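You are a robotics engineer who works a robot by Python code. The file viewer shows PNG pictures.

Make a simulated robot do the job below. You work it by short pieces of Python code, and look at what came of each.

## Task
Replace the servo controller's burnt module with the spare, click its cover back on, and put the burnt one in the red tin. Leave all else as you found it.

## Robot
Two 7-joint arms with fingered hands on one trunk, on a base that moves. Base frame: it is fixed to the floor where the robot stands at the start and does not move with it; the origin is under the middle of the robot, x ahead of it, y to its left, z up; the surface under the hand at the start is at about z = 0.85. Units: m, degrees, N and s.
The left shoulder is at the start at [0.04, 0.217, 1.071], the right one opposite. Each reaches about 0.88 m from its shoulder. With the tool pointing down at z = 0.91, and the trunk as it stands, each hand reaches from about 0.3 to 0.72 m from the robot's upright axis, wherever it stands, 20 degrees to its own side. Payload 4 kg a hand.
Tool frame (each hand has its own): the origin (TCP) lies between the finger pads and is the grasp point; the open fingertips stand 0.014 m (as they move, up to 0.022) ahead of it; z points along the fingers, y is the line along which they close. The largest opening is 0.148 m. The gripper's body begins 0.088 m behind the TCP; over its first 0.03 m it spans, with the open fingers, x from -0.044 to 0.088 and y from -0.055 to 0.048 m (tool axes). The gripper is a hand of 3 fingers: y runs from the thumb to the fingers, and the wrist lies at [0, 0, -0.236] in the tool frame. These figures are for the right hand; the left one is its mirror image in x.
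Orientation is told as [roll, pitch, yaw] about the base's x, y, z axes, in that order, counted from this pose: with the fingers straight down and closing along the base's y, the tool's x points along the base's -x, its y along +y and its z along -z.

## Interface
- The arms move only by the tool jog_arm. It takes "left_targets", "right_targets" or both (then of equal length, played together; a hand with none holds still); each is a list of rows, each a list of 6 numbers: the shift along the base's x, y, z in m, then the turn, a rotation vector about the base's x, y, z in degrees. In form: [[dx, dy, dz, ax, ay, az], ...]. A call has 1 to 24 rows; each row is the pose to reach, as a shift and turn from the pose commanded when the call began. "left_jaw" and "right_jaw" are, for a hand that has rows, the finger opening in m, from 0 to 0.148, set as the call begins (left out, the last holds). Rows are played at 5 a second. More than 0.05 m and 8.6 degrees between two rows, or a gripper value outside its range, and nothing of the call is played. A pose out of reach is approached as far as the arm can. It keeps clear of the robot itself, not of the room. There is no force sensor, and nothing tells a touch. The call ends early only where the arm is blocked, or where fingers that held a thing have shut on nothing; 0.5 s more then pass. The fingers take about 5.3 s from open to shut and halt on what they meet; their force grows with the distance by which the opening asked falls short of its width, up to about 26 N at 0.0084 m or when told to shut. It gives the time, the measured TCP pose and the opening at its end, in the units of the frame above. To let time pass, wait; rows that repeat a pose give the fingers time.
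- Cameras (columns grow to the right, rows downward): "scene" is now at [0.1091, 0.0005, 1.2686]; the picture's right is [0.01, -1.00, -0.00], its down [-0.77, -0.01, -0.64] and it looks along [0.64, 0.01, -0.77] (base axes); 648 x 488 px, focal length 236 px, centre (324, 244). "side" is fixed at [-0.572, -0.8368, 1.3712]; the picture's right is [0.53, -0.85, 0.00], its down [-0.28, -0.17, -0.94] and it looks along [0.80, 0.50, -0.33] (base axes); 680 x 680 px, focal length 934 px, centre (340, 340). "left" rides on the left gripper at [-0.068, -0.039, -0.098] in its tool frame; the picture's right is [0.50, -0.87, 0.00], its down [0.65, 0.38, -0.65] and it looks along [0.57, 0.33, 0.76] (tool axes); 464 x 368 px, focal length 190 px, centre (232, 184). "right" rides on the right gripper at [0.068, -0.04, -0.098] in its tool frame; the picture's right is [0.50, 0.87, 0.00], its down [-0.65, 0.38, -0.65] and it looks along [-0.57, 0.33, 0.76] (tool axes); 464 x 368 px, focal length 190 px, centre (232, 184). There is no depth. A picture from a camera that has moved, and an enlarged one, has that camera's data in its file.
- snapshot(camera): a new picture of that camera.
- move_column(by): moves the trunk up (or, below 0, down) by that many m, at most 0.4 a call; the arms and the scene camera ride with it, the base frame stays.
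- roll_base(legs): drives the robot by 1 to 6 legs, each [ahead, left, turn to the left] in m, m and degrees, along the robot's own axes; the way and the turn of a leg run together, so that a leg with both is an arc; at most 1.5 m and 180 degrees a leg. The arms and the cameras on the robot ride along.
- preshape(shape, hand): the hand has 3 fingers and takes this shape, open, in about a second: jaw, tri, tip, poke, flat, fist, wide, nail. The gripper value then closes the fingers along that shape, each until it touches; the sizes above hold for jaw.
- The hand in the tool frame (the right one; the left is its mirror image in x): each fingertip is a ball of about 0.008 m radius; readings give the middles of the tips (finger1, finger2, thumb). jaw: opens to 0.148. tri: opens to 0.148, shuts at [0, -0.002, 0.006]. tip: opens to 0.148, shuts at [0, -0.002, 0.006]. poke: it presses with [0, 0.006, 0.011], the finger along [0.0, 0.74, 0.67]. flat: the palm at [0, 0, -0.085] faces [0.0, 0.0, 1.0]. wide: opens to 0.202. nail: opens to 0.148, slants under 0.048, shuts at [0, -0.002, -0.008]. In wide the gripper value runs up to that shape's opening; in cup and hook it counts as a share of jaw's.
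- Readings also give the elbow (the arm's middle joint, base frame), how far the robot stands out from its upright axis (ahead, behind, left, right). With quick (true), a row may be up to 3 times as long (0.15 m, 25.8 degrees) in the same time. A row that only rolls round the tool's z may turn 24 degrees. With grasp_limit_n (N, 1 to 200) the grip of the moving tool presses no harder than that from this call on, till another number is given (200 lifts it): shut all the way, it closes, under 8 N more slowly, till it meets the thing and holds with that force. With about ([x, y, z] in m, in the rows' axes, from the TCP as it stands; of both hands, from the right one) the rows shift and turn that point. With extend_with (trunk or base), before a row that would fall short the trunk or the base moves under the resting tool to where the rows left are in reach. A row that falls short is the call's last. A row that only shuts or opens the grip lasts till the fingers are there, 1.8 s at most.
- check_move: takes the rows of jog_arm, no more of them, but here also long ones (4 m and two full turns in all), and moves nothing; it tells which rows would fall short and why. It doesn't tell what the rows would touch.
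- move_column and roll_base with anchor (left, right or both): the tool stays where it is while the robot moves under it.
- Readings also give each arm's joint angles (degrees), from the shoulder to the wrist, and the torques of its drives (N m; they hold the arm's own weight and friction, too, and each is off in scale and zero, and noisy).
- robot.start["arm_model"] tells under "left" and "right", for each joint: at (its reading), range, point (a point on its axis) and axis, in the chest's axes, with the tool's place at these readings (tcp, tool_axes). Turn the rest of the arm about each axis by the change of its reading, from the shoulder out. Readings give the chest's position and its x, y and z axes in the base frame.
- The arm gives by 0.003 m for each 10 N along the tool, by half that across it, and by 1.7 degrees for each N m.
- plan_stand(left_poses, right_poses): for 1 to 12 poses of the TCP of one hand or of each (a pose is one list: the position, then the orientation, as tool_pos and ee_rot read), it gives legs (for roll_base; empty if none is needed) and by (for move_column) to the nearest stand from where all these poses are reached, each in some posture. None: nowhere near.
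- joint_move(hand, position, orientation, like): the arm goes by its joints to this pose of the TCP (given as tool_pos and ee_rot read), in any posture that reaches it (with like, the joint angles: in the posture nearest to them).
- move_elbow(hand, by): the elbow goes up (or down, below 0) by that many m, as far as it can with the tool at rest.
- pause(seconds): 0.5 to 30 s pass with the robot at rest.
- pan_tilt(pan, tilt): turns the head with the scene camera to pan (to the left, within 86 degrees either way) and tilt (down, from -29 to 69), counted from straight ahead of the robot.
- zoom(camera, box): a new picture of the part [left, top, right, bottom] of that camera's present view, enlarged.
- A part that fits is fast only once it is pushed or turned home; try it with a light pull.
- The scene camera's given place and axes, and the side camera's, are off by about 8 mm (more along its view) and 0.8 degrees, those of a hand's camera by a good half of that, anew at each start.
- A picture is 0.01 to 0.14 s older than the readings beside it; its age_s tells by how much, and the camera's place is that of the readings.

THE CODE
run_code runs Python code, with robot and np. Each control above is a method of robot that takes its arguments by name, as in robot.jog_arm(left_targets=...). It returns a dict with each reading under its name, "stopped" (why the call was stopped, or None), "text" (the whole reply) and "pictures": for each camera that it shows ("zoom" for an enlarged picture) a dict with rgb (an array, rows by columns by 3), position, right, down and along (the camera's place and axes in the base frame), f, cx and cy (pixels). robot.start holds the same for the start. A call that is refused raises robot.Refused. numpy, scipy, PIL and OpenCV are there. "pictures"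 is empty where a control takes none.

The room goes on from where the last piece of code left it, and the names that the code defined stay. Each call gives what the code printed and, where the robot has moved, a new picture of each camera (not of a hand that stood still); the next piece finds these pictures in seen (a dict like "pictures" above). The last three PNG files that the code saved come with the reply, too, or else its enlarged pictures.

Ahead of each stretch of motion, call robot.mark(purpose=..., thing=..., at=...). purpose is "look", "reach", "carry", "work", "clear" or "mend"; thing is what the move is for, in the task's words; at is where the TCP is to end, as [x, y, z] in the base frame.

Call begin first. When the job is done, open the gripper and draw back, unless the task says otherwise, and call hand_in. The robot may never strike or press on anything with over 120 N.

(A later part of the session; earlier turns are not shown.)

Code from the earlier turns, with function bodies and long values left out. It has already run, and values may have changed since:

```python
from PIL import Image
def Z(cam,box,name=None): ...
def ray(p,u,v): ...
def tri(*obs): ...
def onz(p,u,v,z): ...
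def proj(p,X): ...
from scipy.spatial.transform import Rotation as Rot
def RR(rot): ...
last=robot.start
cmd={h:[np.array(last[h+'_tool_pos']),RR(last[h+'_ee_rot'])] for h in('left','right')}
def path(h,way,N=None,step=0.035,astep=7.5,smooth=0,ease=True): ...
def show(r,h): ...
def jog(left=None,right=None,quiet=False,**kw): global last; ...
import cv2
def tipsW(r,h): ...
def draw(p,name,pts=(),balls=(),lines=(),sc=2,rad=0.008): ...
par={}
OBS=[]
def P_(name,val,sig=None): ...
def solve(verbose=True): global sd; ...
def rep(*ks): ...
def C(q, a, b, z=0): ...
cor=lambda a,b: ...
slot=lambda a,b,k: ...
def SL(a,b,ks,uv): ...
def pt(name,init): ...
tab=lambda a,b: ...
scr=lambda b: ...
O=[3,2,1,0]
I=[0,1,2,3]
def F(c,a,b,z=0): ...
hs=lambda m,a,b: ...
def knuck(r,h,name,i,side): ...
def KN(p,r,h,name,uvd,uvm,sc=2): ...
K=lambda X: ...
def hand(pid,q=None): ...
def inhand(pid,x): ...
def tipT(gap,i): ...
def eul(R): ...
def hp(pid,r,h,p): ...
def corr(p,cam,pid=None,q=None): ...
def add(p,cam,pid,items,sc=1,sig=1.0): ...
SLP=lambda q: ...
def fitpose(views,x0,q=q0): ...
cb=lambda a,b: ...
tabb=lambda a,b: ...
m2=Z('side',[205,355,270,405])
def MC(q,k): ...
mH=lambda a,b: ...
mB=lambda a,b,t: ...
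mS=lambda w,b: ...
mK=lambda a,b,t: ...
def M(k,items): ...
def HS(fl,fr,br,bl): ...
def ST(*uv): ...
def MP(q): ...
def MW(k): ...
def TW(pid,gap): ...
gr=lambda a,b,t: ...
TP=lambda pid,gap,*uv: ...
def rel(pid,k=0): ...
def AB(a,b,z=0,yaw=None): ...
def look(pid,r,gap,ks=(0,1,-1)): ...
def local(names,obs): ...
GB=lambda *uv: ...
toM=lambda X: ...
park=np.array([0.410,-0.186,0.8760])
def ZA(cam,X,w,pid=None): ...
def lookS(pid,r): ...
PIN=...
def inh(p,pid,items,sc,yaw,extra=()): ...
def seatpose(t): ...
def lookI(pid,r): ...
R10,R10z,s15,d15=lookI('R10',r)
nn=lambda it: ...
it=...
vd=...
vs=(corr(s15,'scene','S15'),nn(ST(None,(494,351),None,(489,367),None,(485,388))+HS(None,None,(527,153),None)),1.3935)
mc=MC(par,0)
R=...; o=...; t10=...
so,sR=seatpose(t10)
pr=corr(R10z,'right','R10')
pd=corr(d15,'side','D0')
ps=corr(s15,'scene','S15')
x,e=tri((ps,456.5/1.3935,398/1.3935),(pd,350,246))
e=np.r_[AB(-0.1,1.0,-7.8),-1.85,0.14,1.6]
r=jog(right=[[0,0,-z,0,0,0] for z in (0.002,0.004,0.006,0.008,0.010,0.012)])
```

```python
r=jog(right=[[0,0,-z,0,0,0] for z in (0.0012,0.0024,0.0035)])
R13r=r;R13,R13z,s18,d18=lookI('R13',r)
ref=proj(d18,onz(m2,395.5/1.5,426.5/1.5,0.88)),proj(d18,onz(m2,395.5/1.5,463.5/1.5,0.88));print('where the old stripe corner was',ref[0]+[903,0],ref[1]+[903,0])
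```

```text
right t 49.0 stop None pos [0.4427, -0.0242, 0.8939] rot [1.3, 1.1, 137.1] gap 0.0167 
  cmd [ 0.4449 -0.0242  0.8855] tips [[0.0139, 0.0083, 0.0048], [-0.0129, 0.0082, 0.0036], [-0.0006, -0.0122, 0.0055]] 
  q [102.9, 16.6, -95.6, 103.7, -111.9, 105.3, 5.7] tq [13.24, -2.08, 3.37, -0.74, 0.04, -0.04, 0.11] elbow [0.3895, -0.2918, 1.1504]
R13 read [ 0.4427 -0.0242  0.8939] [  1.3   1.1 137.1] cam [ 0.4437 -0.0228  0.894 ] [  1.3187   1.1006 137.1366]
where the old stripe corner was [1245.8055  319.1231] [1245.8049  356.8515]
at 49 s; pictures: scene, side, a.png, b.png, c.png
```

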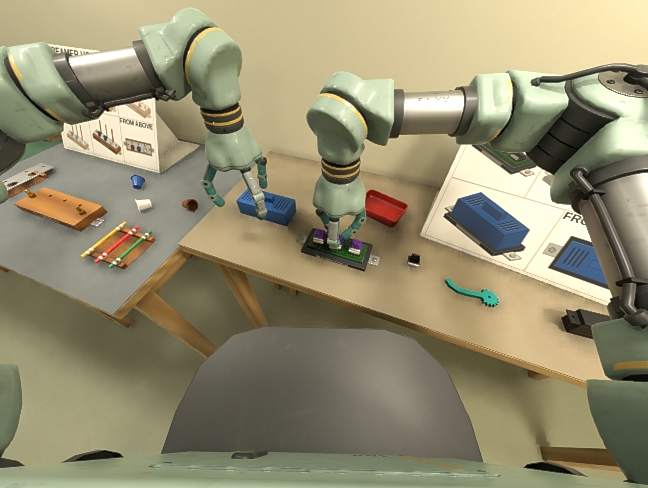

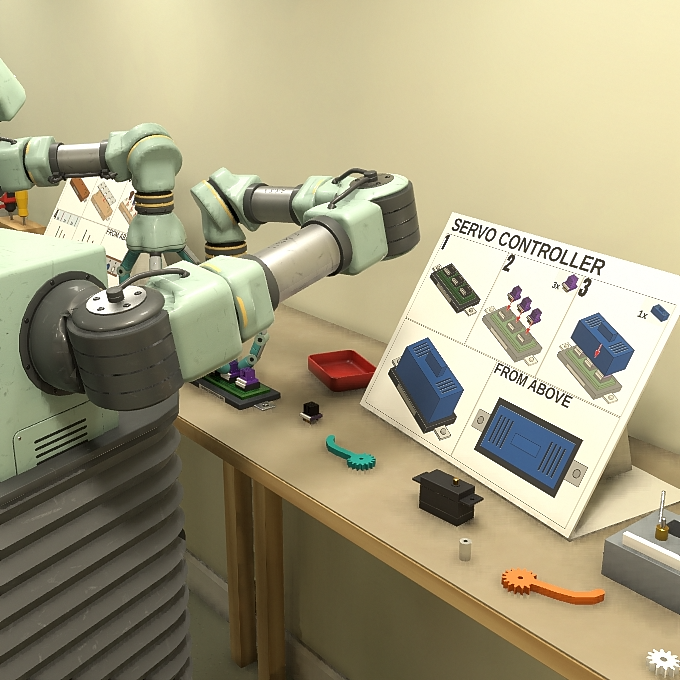

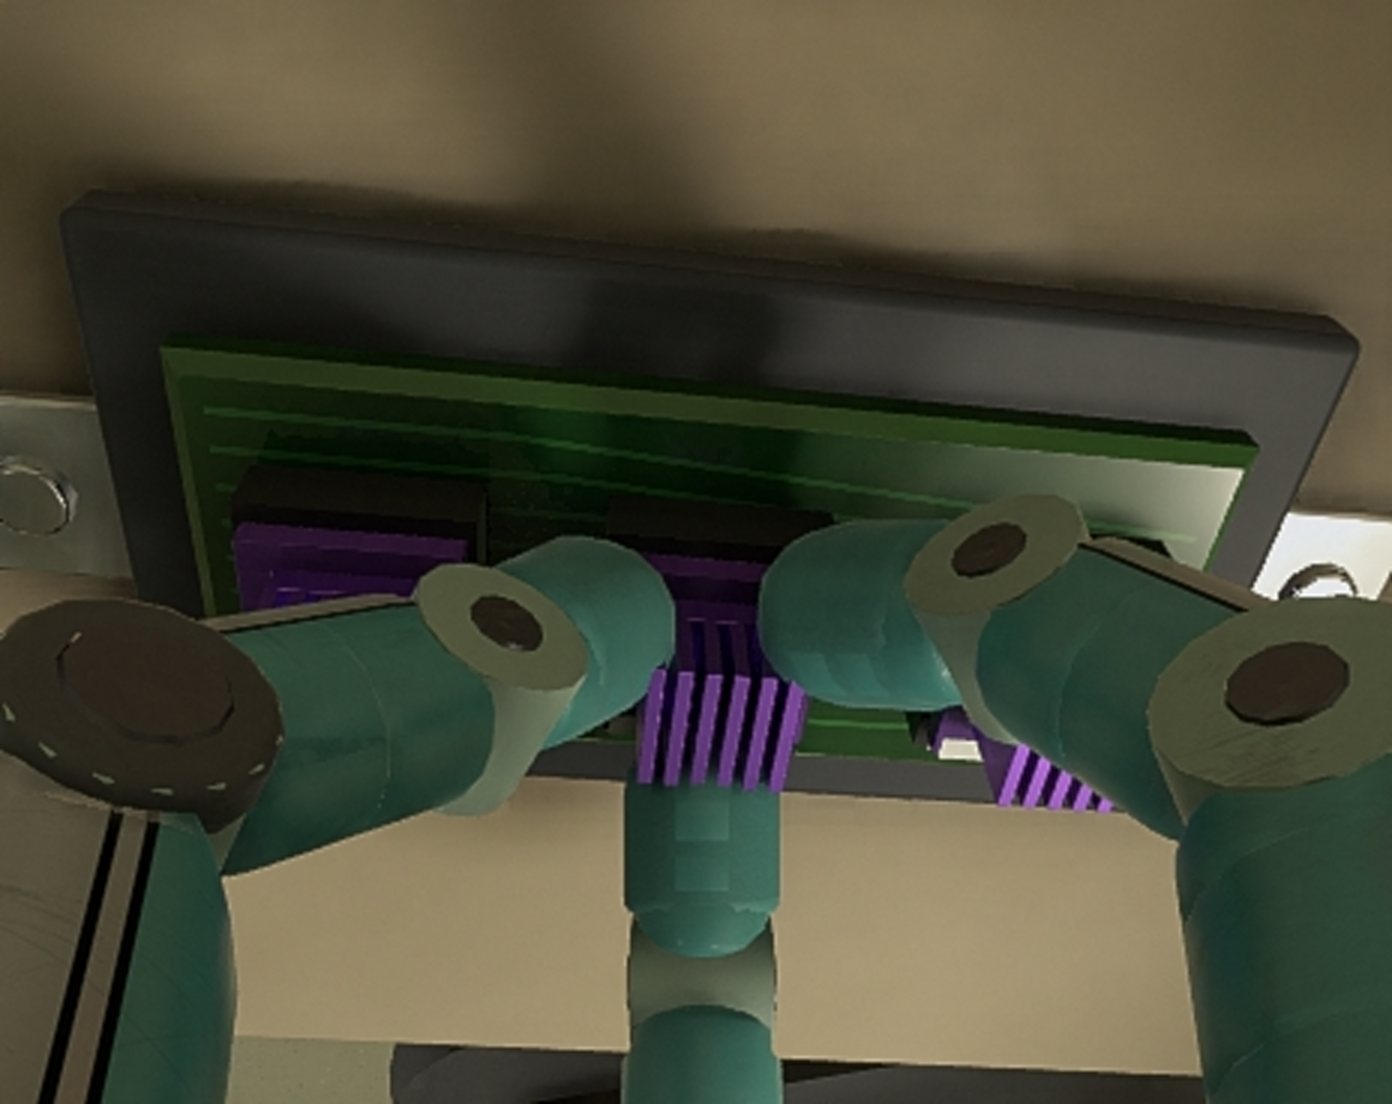

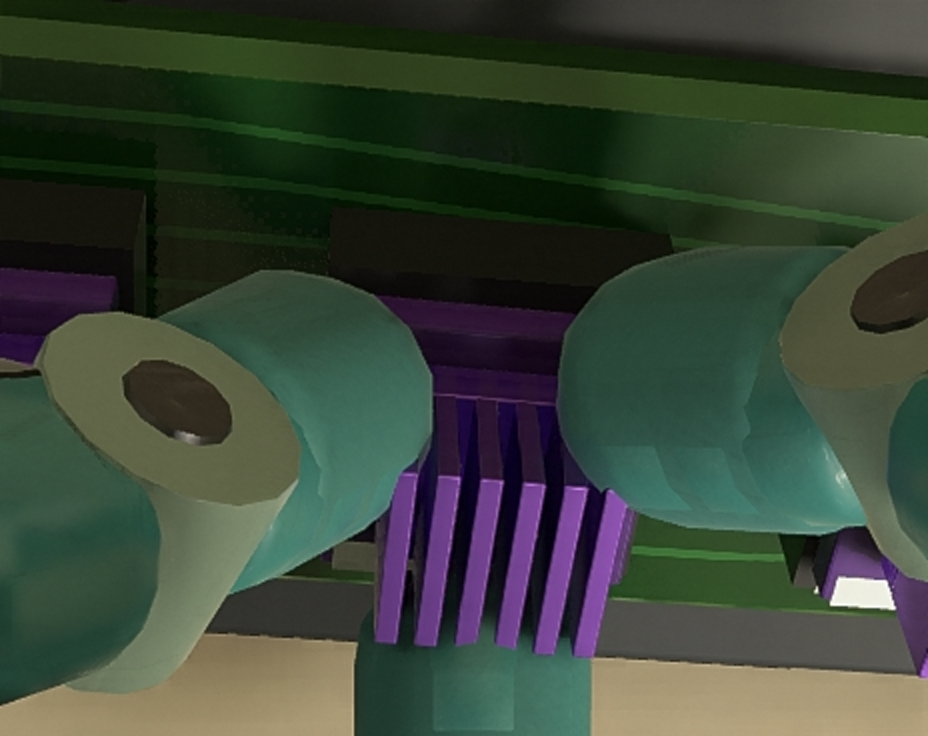

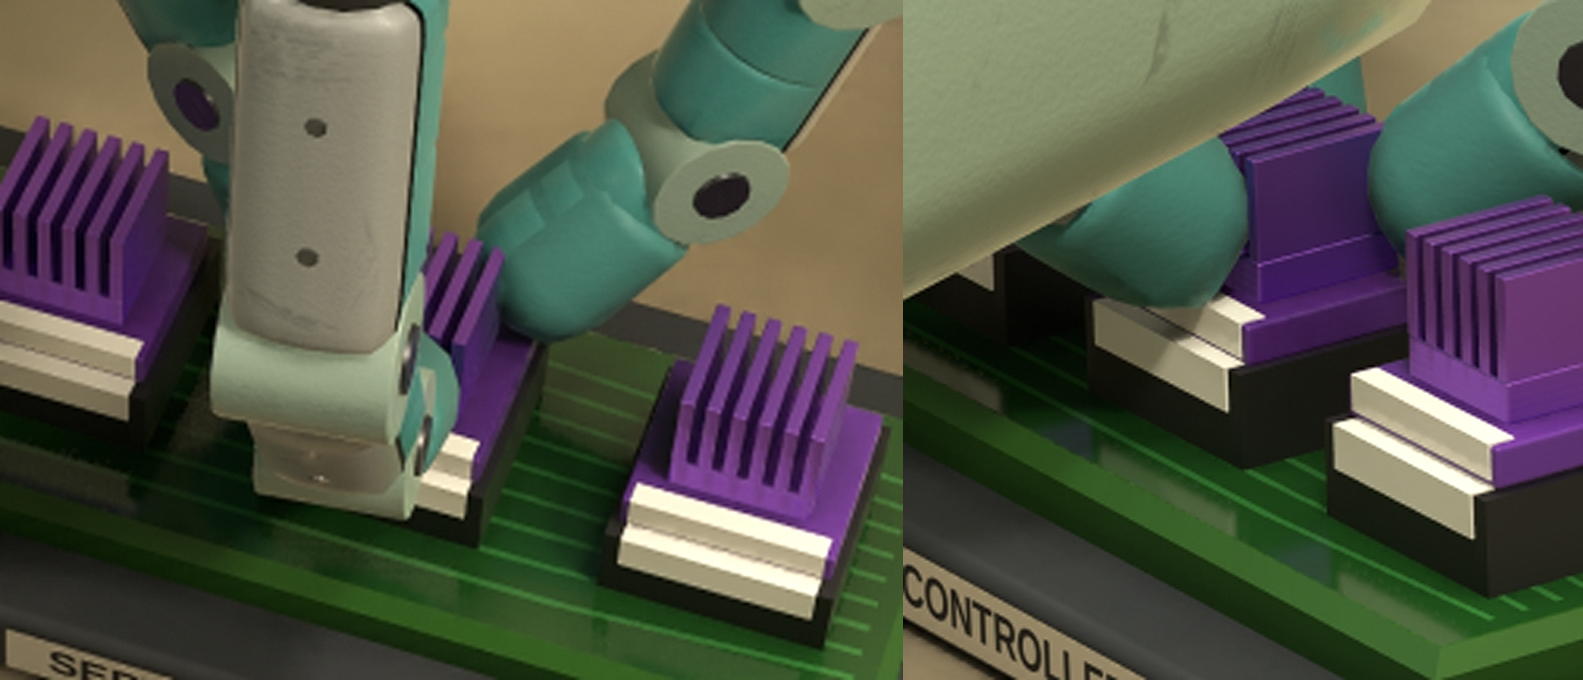

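```python
robot.mark(purpose='work',thing='spare module',at=(cmd['right'][0]+[0,0,0.0095]).tolist())
r=jog(right=[[0,0,z,0,0,0] for z in (0.004,0.007,0.0085,0.0095)])
R14r=r;R14,R14z,s19,d19=lookI('R14',r)
```

```text
right t 50.0 stop None pos [0.4431, -0.0243, 0.8944] rot [1.5, 1.0, 137.2] gap 0.0165 
  cmd [ 0.4449 -0.0242  0.895 ] tips [[0.0133, 0.008, 0.0047], [-0.0129, 0.0084, 0.005], [-0.0006, -0.0122, 0.0055]] 
  q [103.1, 16.7, -95.6, 103.6, -111.6, 105.4, 5.4] tq [21.37, 0.18, 8.94, -1.67, -0.2, 0.52, 0.16] elbow [0.3885, -0.2929, 1.148]
R14 read [ 0.4431 -0.0243  0.8944] [  1.5   1.  137.2] cam [ 0.4448 -0.0242  0.8939] [  1.3602   0.9547 137.1904]
at 50 s; pictures: scene, side, a.png, b.png, c.png
```

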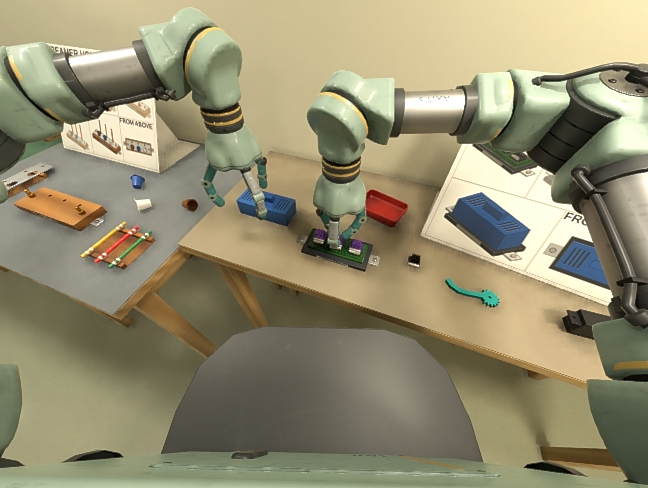

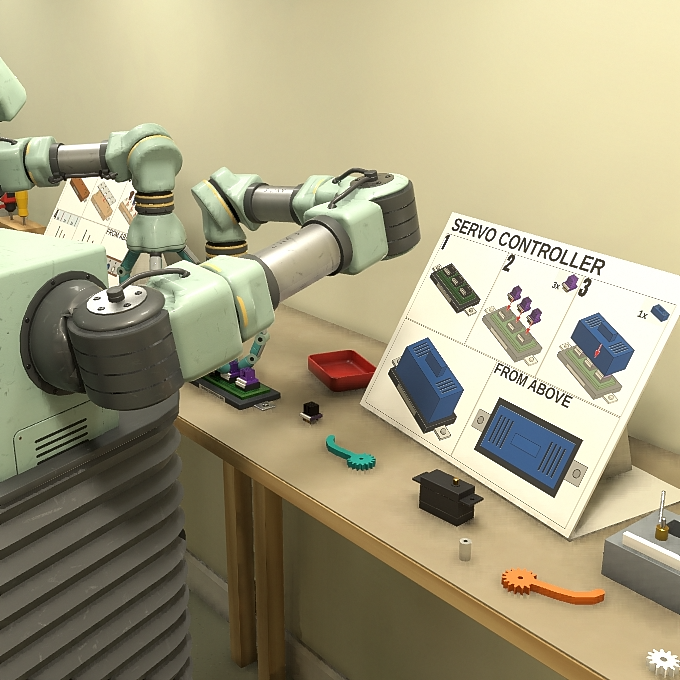

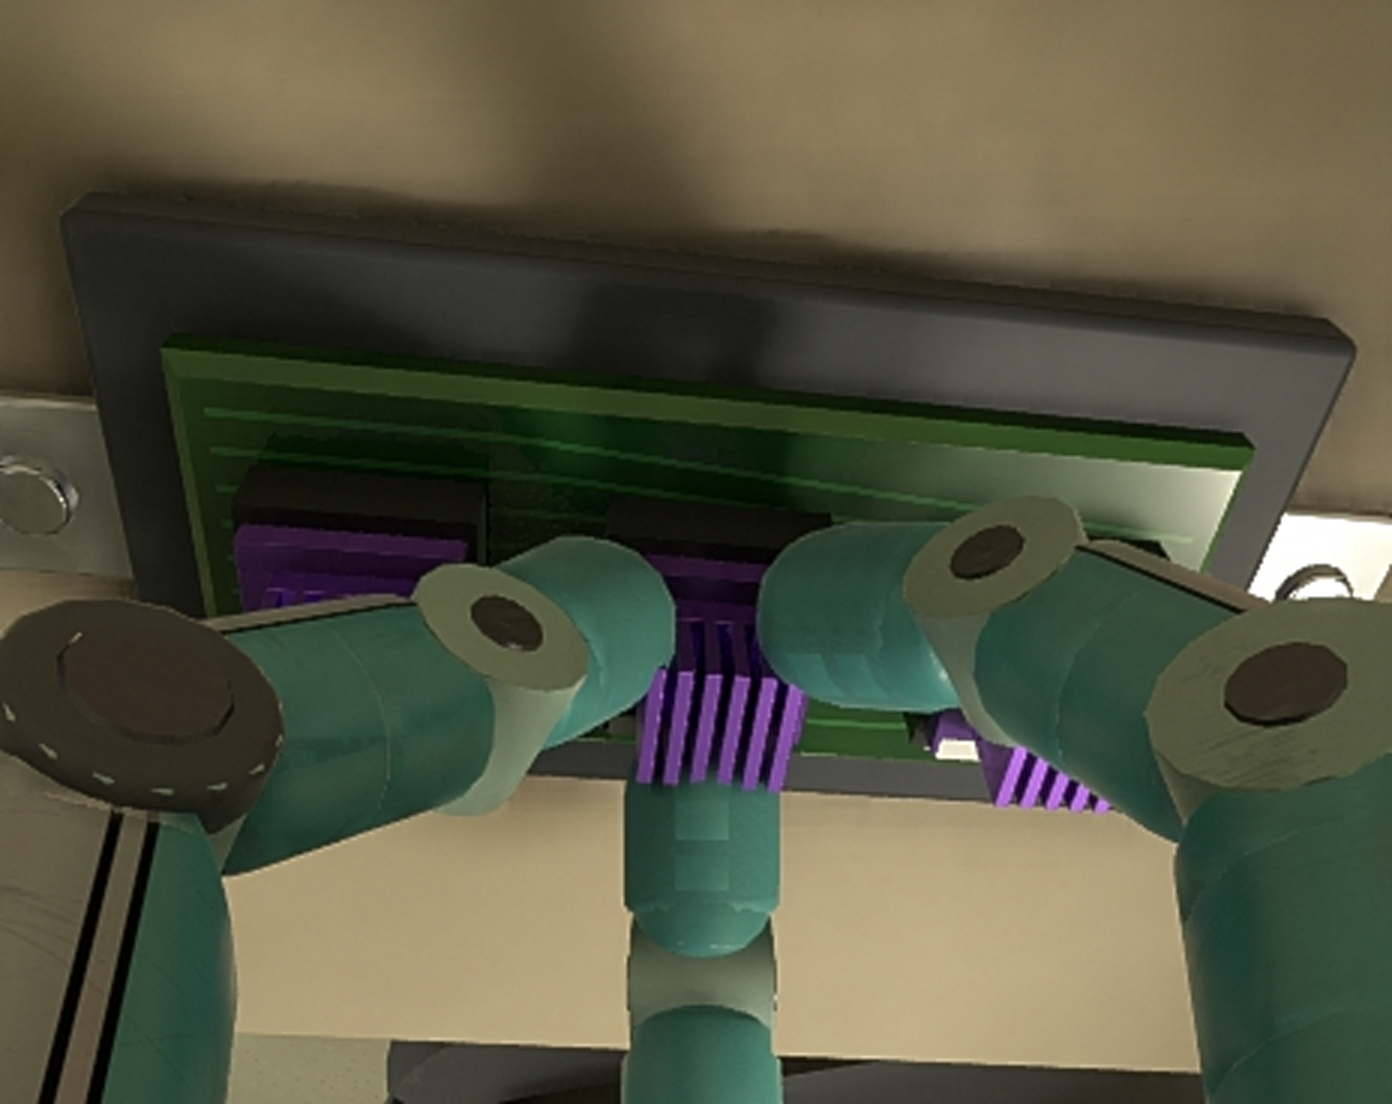

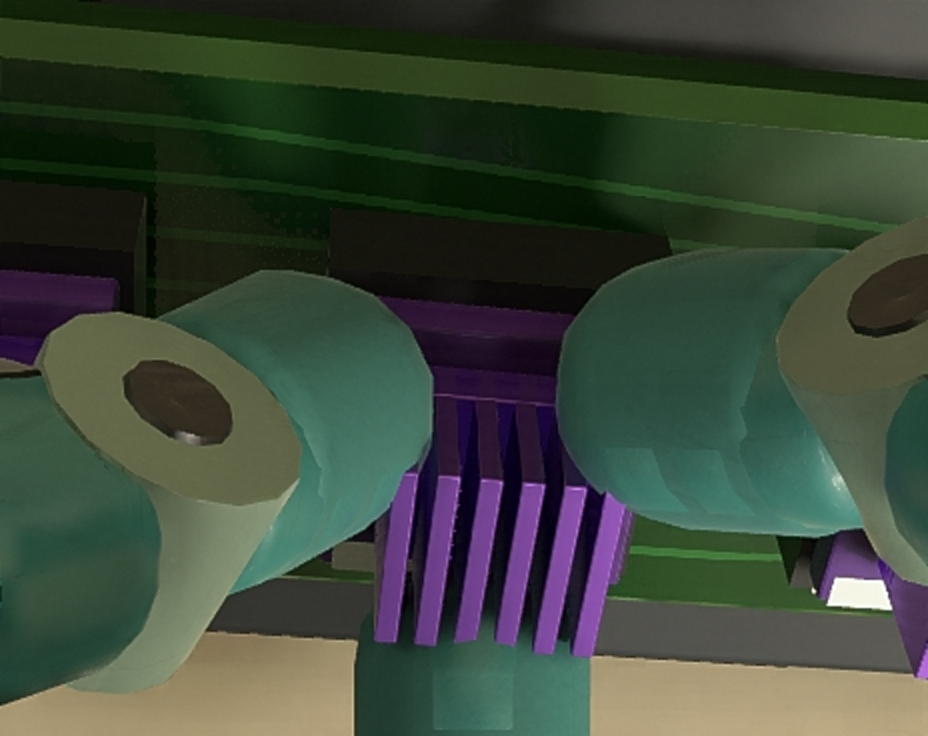

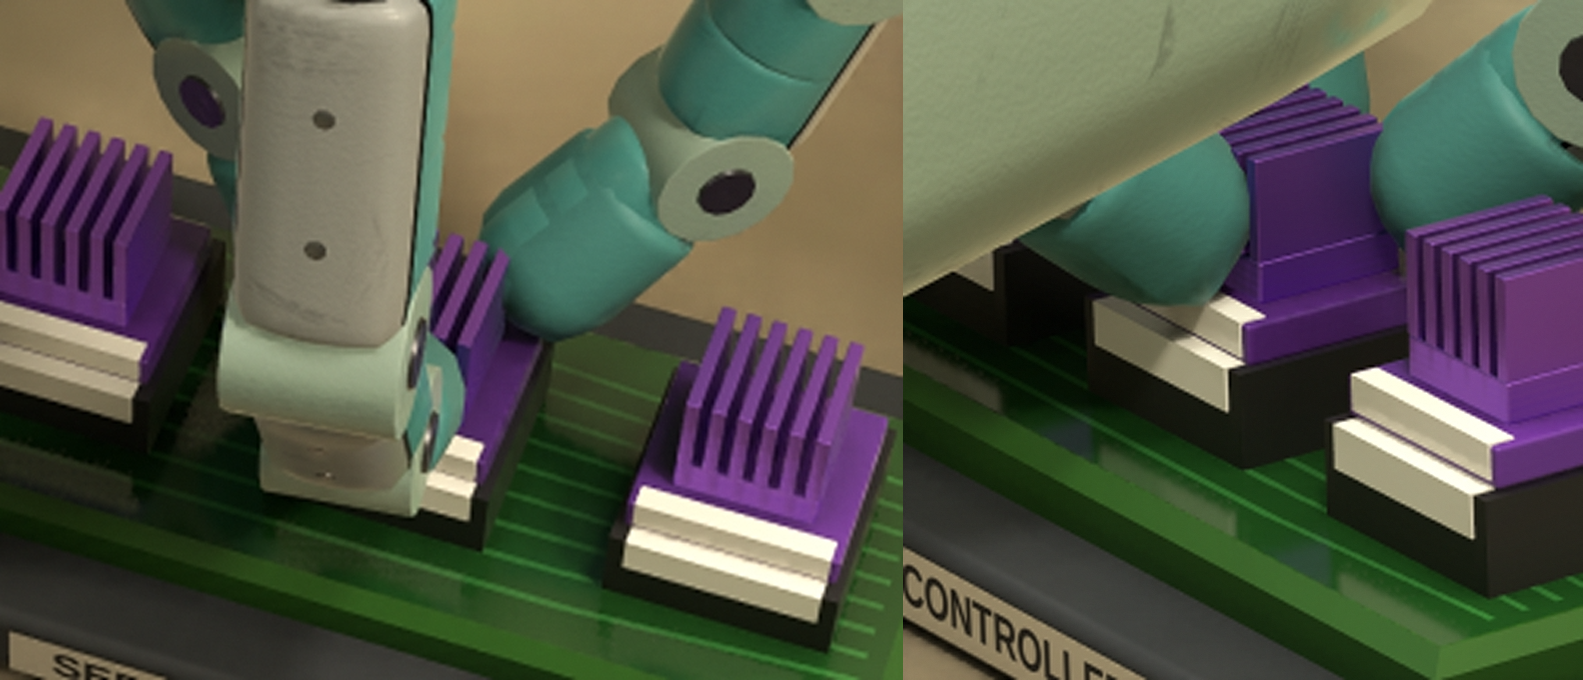

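```python
bs=ZA('scene',park-[0,0,0.01],40);bd=ZA('side',park-[0,0,0.01],40)
Image.fromarray(np.hstack([cv2.resize(bs['rgb'],(903,680),interpolation=cv2.INTER_CUBIC),bd['rgb']])).point(lambda v:int(255*(v/255)**0.6)).save('a.png')
L8=Z('left',[200,0,400,190]);hp('L8',last,'left',L8);draw(L8,'b.png')
s20=Z('scene',[225,175,310,240]);draw(s20,'c.png')
```

```text
L8 read [0.5021 0.167  0.9378] [ 0.   0.2 68.3] cam [0.5016 0.167  0.9373] [ 0.0803  0.2215 68.3013]
at 50 s; pictures: a.png, b.png, c.png
```

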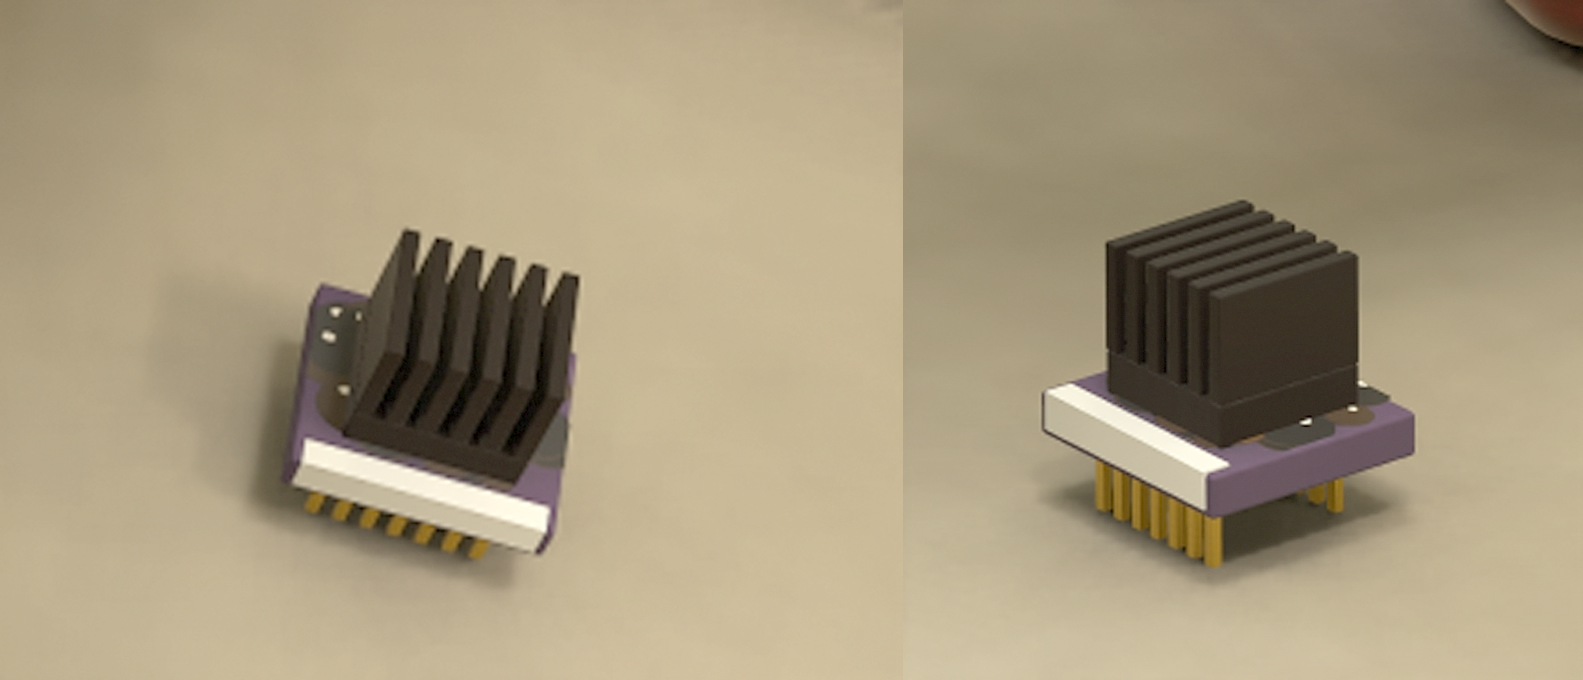

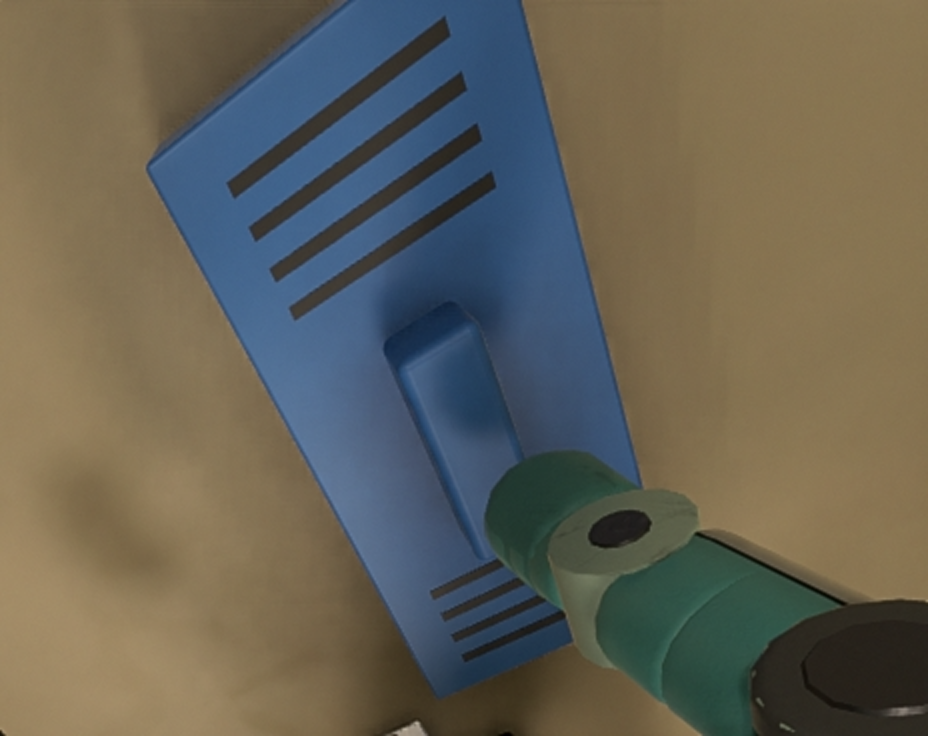

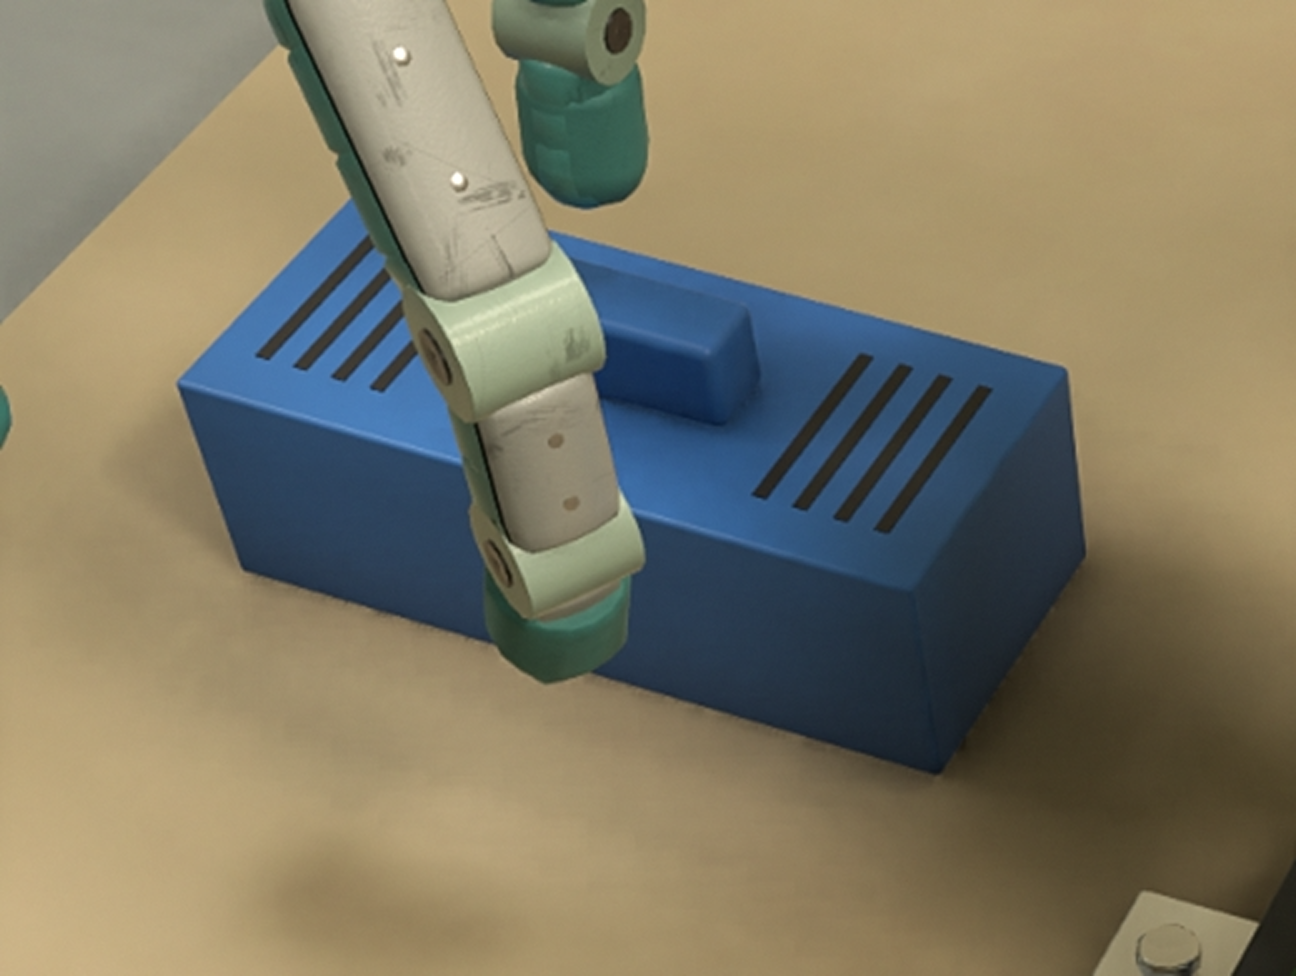

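```python
bp,e=fitpose([(corr(bs,'scene'),nn(HS((386,351),(563,402),(580,276),(405,228))+ST((304,438),(550,507),(301,461),(547,533),(293,484),(535,553))),1.3935),(corr(bd,'side','D0'),nn(HS((203,241),(320,298),(455,255),(342,200))+ST(None,None,(142,391),(302,472),(142,429),(302,510))),1)],[0.408,-0.185,0.875,0,0,-19],par);print('burnt',bp,e)
q0=dict(par);q0['cov']=np.zeros(4)
v1=(corr(L8,'left','L8'),[(cor(-1,1),(146,168)),(cor(-1,-1),(440,699))]+SL(-1,1,O,[(230,191),(251,235),(272,276),(292,315)])+SL(1,1,O,[(448,26),(464,80),(480,131),(494,179)])+SL(-1,-1,I,[(431,596),(442,618),(453,638),(463,659)]),2)
v2=(corr(s20,'scene'),[(cor(-1,1),(177,383)),(cor(-1,-1),(912,591)),(cor(1,-1),(1067,367)),(cb(-1,1),(242,570)),(cb(-1,-1),(941,774)),(cb(1,-1),(1087,554))],2)
x0=[0.54,0.14,0.89,0,0,-20];cp2,e=fitpose([v1],x0,q0);print(cp2,e,fitpose([v2],x0,q0))
gP=F(np.r_[bp[:3],bp[5]],0.0023,0,0.0006);yP=bp[5]+149.9
robot.mark(purpose='clear',thing='spare module',at=(gP+[0,0,0.03]).tolist())
d=[0,0,-0.001,0,0,0]
r=jog(right=[d,d],right_jaw=0.026);assert r['right_finger_gap']>0.022
c0=cmd['right'][0]
rows=path('right',[(c0+[0,0,0.022],None),(c0+[-0.002,-0.01,0.042],None),(gP+[0.004,0.02,0.058],yP),(gP+[0.001,0,0.03],yP)],N=11,smooth=2,step=0.025)
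print(rows[:,:3]+c0)
r=jog(right=rows,right_jaw=0.030)
R15r=r
m4=Z('scene',[308,220,368,265]);draw(m4,'a.png',sc=1.5)
m5=Z('side',[205,355,270,405]);draw(m5,'b.png',sc=1.5)
R15=Z('right',[192,105,272,190]);hp('R15',r,'right',R15);draw(corr(R15,'right','R15'),'c.png',pts=[F(np.r_[bp[:3],bp[5]],*x) for x in MP(par)],sc=2)
```

```text
burnt [  0.4082  -0.1848   0.875    0.0492   0.4629 -18.6036] 1.4897537989514886
[  0.5539   0.1468   0.8911   0.2368  -0.0038 -19.4469] 0.2307909906794178 (array([  0.5533,   0.146 ,   0.8915,   0.0061,  -0.0781, -19.383 ]), np.float64(0.2619223116080568))
right t 51.0 stop None pos [0.4438, -0.0244, 0.8954] rot [1.4, 1.1, 137.2] gap 0.025 
  cmd [ 0.4449 -0.0242  0.894 ] tips [[0.0174, 0.0098, 0.0047], [-0.0164, 0.0103, 0.0048], [0.0, -0.018, 0.0056]] 
  q [103.3, 16.6, -95.5, 103.5, -111.6, 105.5, 5.3] tq [18.51, -1.35, 7.88, -1.36, -0.02, 0.13, 0.13] elbow [0.3911, -0.2924, 1.1478]
[[ 0.4449 -0.0242  0.9042]
 [ 0.4441 -0.0283  0.9241]
 [ 0.4405 -0.0451  0.9327]
 [ 0.4362 -0.065   0.9345]
 [ 0.4318 -0.0851  0.9351]
 [ 0.4275 -0.1051  0.9347]
 [ 0.4232 -0.1251  0.9337]
 [ 0.4189 -0.1451  0.9317]
 [ 0.415  -0.1644  0.9267]
 [ 0.4123 -0.1796  0.9139]
 [ 0.4114 -0.1855  0.9056]]
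right t 53.9 stop None pos [0.41, -0.1841, 0.908] rot [0.1, -0.2, 131.4] gap 0.0308 
  cmd [ 0.4114 -0.1855  0.9056] tips [[0.0206, 0.0107, 0.0061], [-0.02, 0.0105, 0.0045], [-0.0004, -0.0234, 0.0063]] 
  q [106.9, 43.9, -96.7, 121.6, -111.0, 106.6, 1.5] tq [15.41, -2.98, 7.26, -1.28, -0.12, 0.13, 0.16] elbow [0.3116, -0.4457, 1.1508]
R15 read [ 0.41   -0.1841  0.908 ] [  0.1  -0.2 131.4] cam [ 0.4091 -0.1846  0.9104] [  0.1451  -0.1655 131.4848]
at 54 s; pictures: scene, right, side, a.png, b.png, c.png
```

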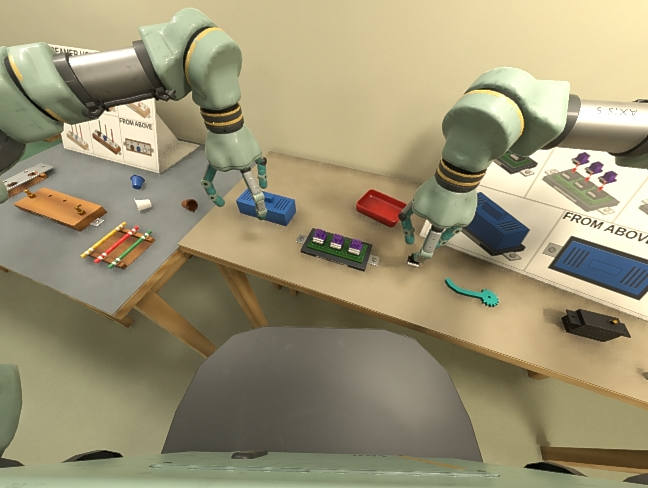

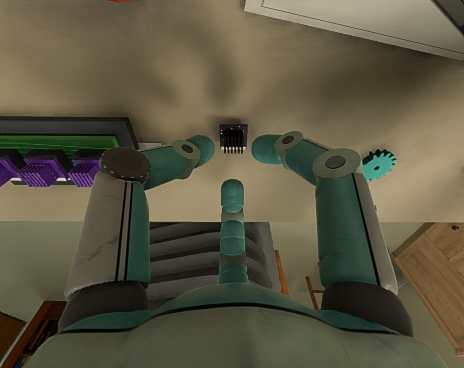

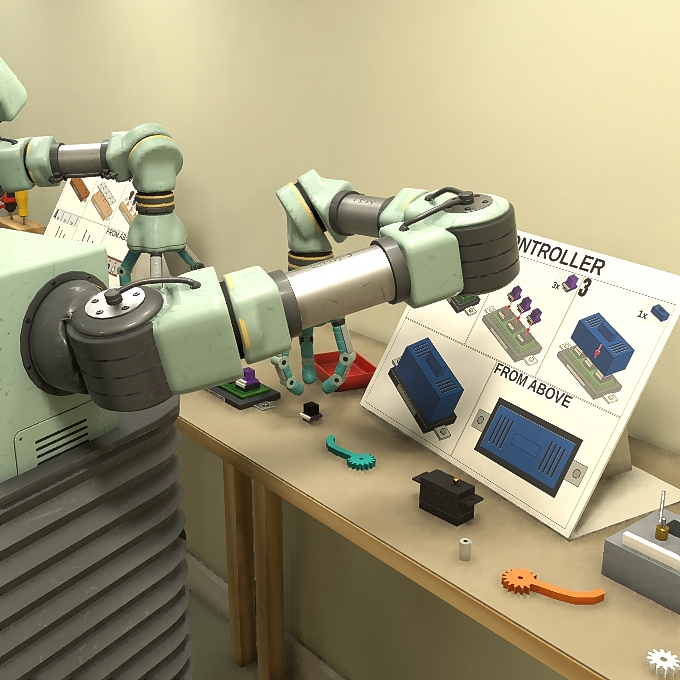

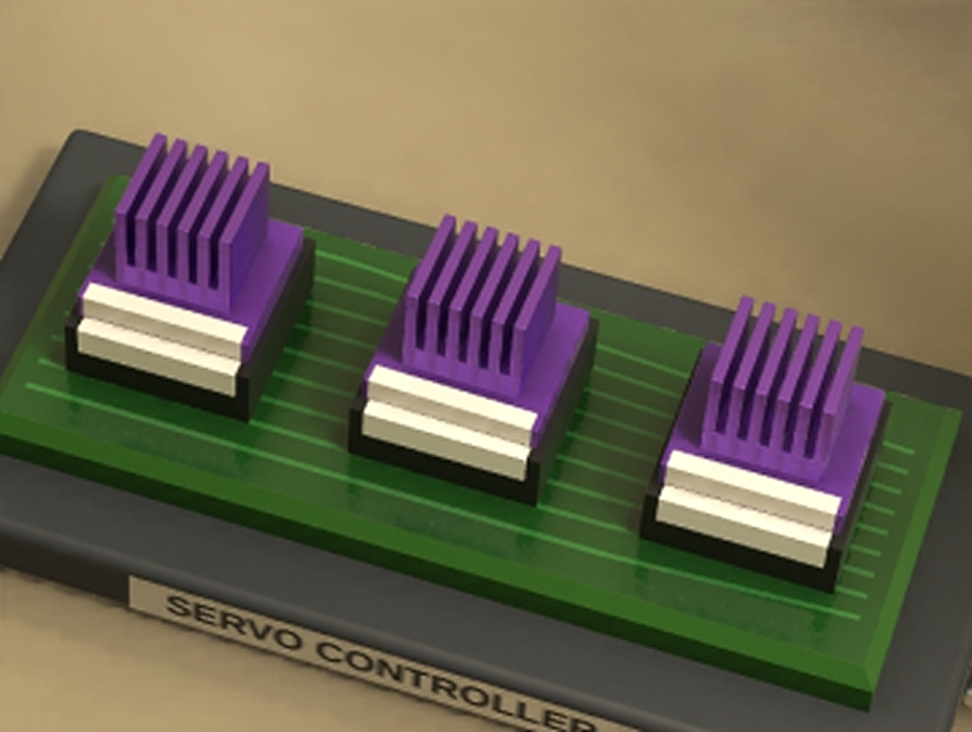

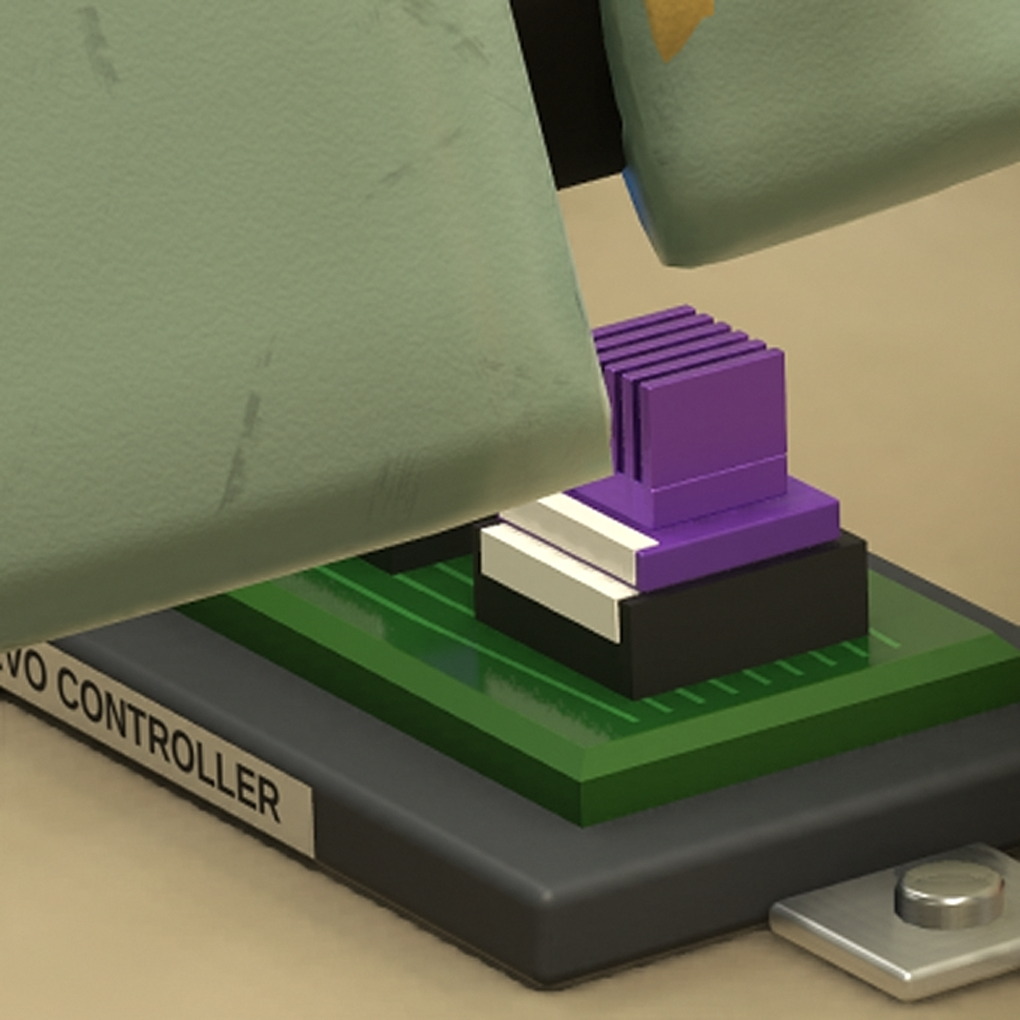

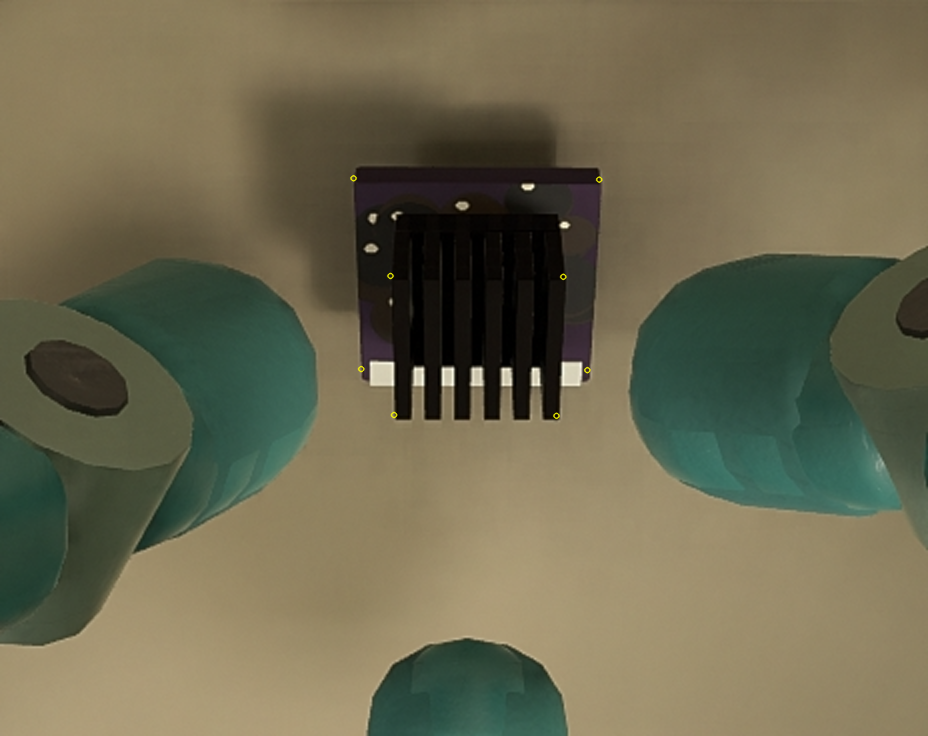

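```python
cv=np.r_[cp2[:3],cp2[5]];gC=F(cv,-0.0125,0,-0.010);yC=cv[3]+90.15;gc=gC-[-0.0003,0,0.001]
robot.mark(purpose='reach',thing="servo controller's cover",at=gC.tolist())
rows=path('left',[(np.r_[gc[:2],0.936],yC),(gc+[0,0,0.025],yC),(gc,yC)],N=9,smooth=2,step=0.02)
print(rows[:,:3]+cmd['left'][0])
r=jog(left=rows,left_jaw=0.098)
L9r=r;L9=Z('left',[102,30,362,236]);hp('L9',r,'left',L9)
Rc2=Rot.from_euler('z',cp2[5],degrees=True).as_matrix()
draw(corr(L9,'left','L9'),'a.png',pts=np.array(SLP(q0))@Rc2.T+cp2[:3],sc=2.5)
s21=Z('scene',[220,165,315,240]);draw(s21,'b.png',sc=1.5)
print('tips in cover frame',(tipsW(r,'left')-cp2[:3])@Rc2)
```

```text
[[0.5079 0.1621 0.9362]
 [0.5188 0.1586 0.9361]
 [0.5296 0.1551 0.9352]
 [0.5393 0.152  0.9307]
 [0.5424 0.151  0.9201]
 [0.5424 0.151  0.9087]
 [0.5424 0.151  0.8973]
 [0.5424 0.151  0.8859]
 [0.5424 0.151  0.8801]]
left t 56.2 stop None pos [0.5411, 0.1507, 0.8819] rot [-0.2, 0.0, 70.5] gap 0.1002 
  cmd [0.5424 0.151  0.8801] tips [[-0.0493, 0.0281, 0.0062], [0.0493, 0.0286, 0.0063], [-0.0002, -0.0564, 0.0058]] 
  q [98.3, 30.2, -93.8, 89.6, -118.6, 109.7, 4.2] tq [16.68, 1.19, 6.07, -0.87, -0.03, -0.01, -0.06] elbow [0.3695, 0.3704, 1.1149]
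L9 read [0.5411 0.1507 0.8819] [-0.2  0.  70.5] cam [0.5419 0.1508 0.8831] [-0.1839 -0.0955 70.5153]
tips in cover frame [[-0.0413  0.0487 -0.0155]
 [-0.0419 -0.0499 -0.0156]
 [ 0.0431 -0.0005 -0.0149]]
at 56 s; pictures: scene, left, side, a.png, b.png
```

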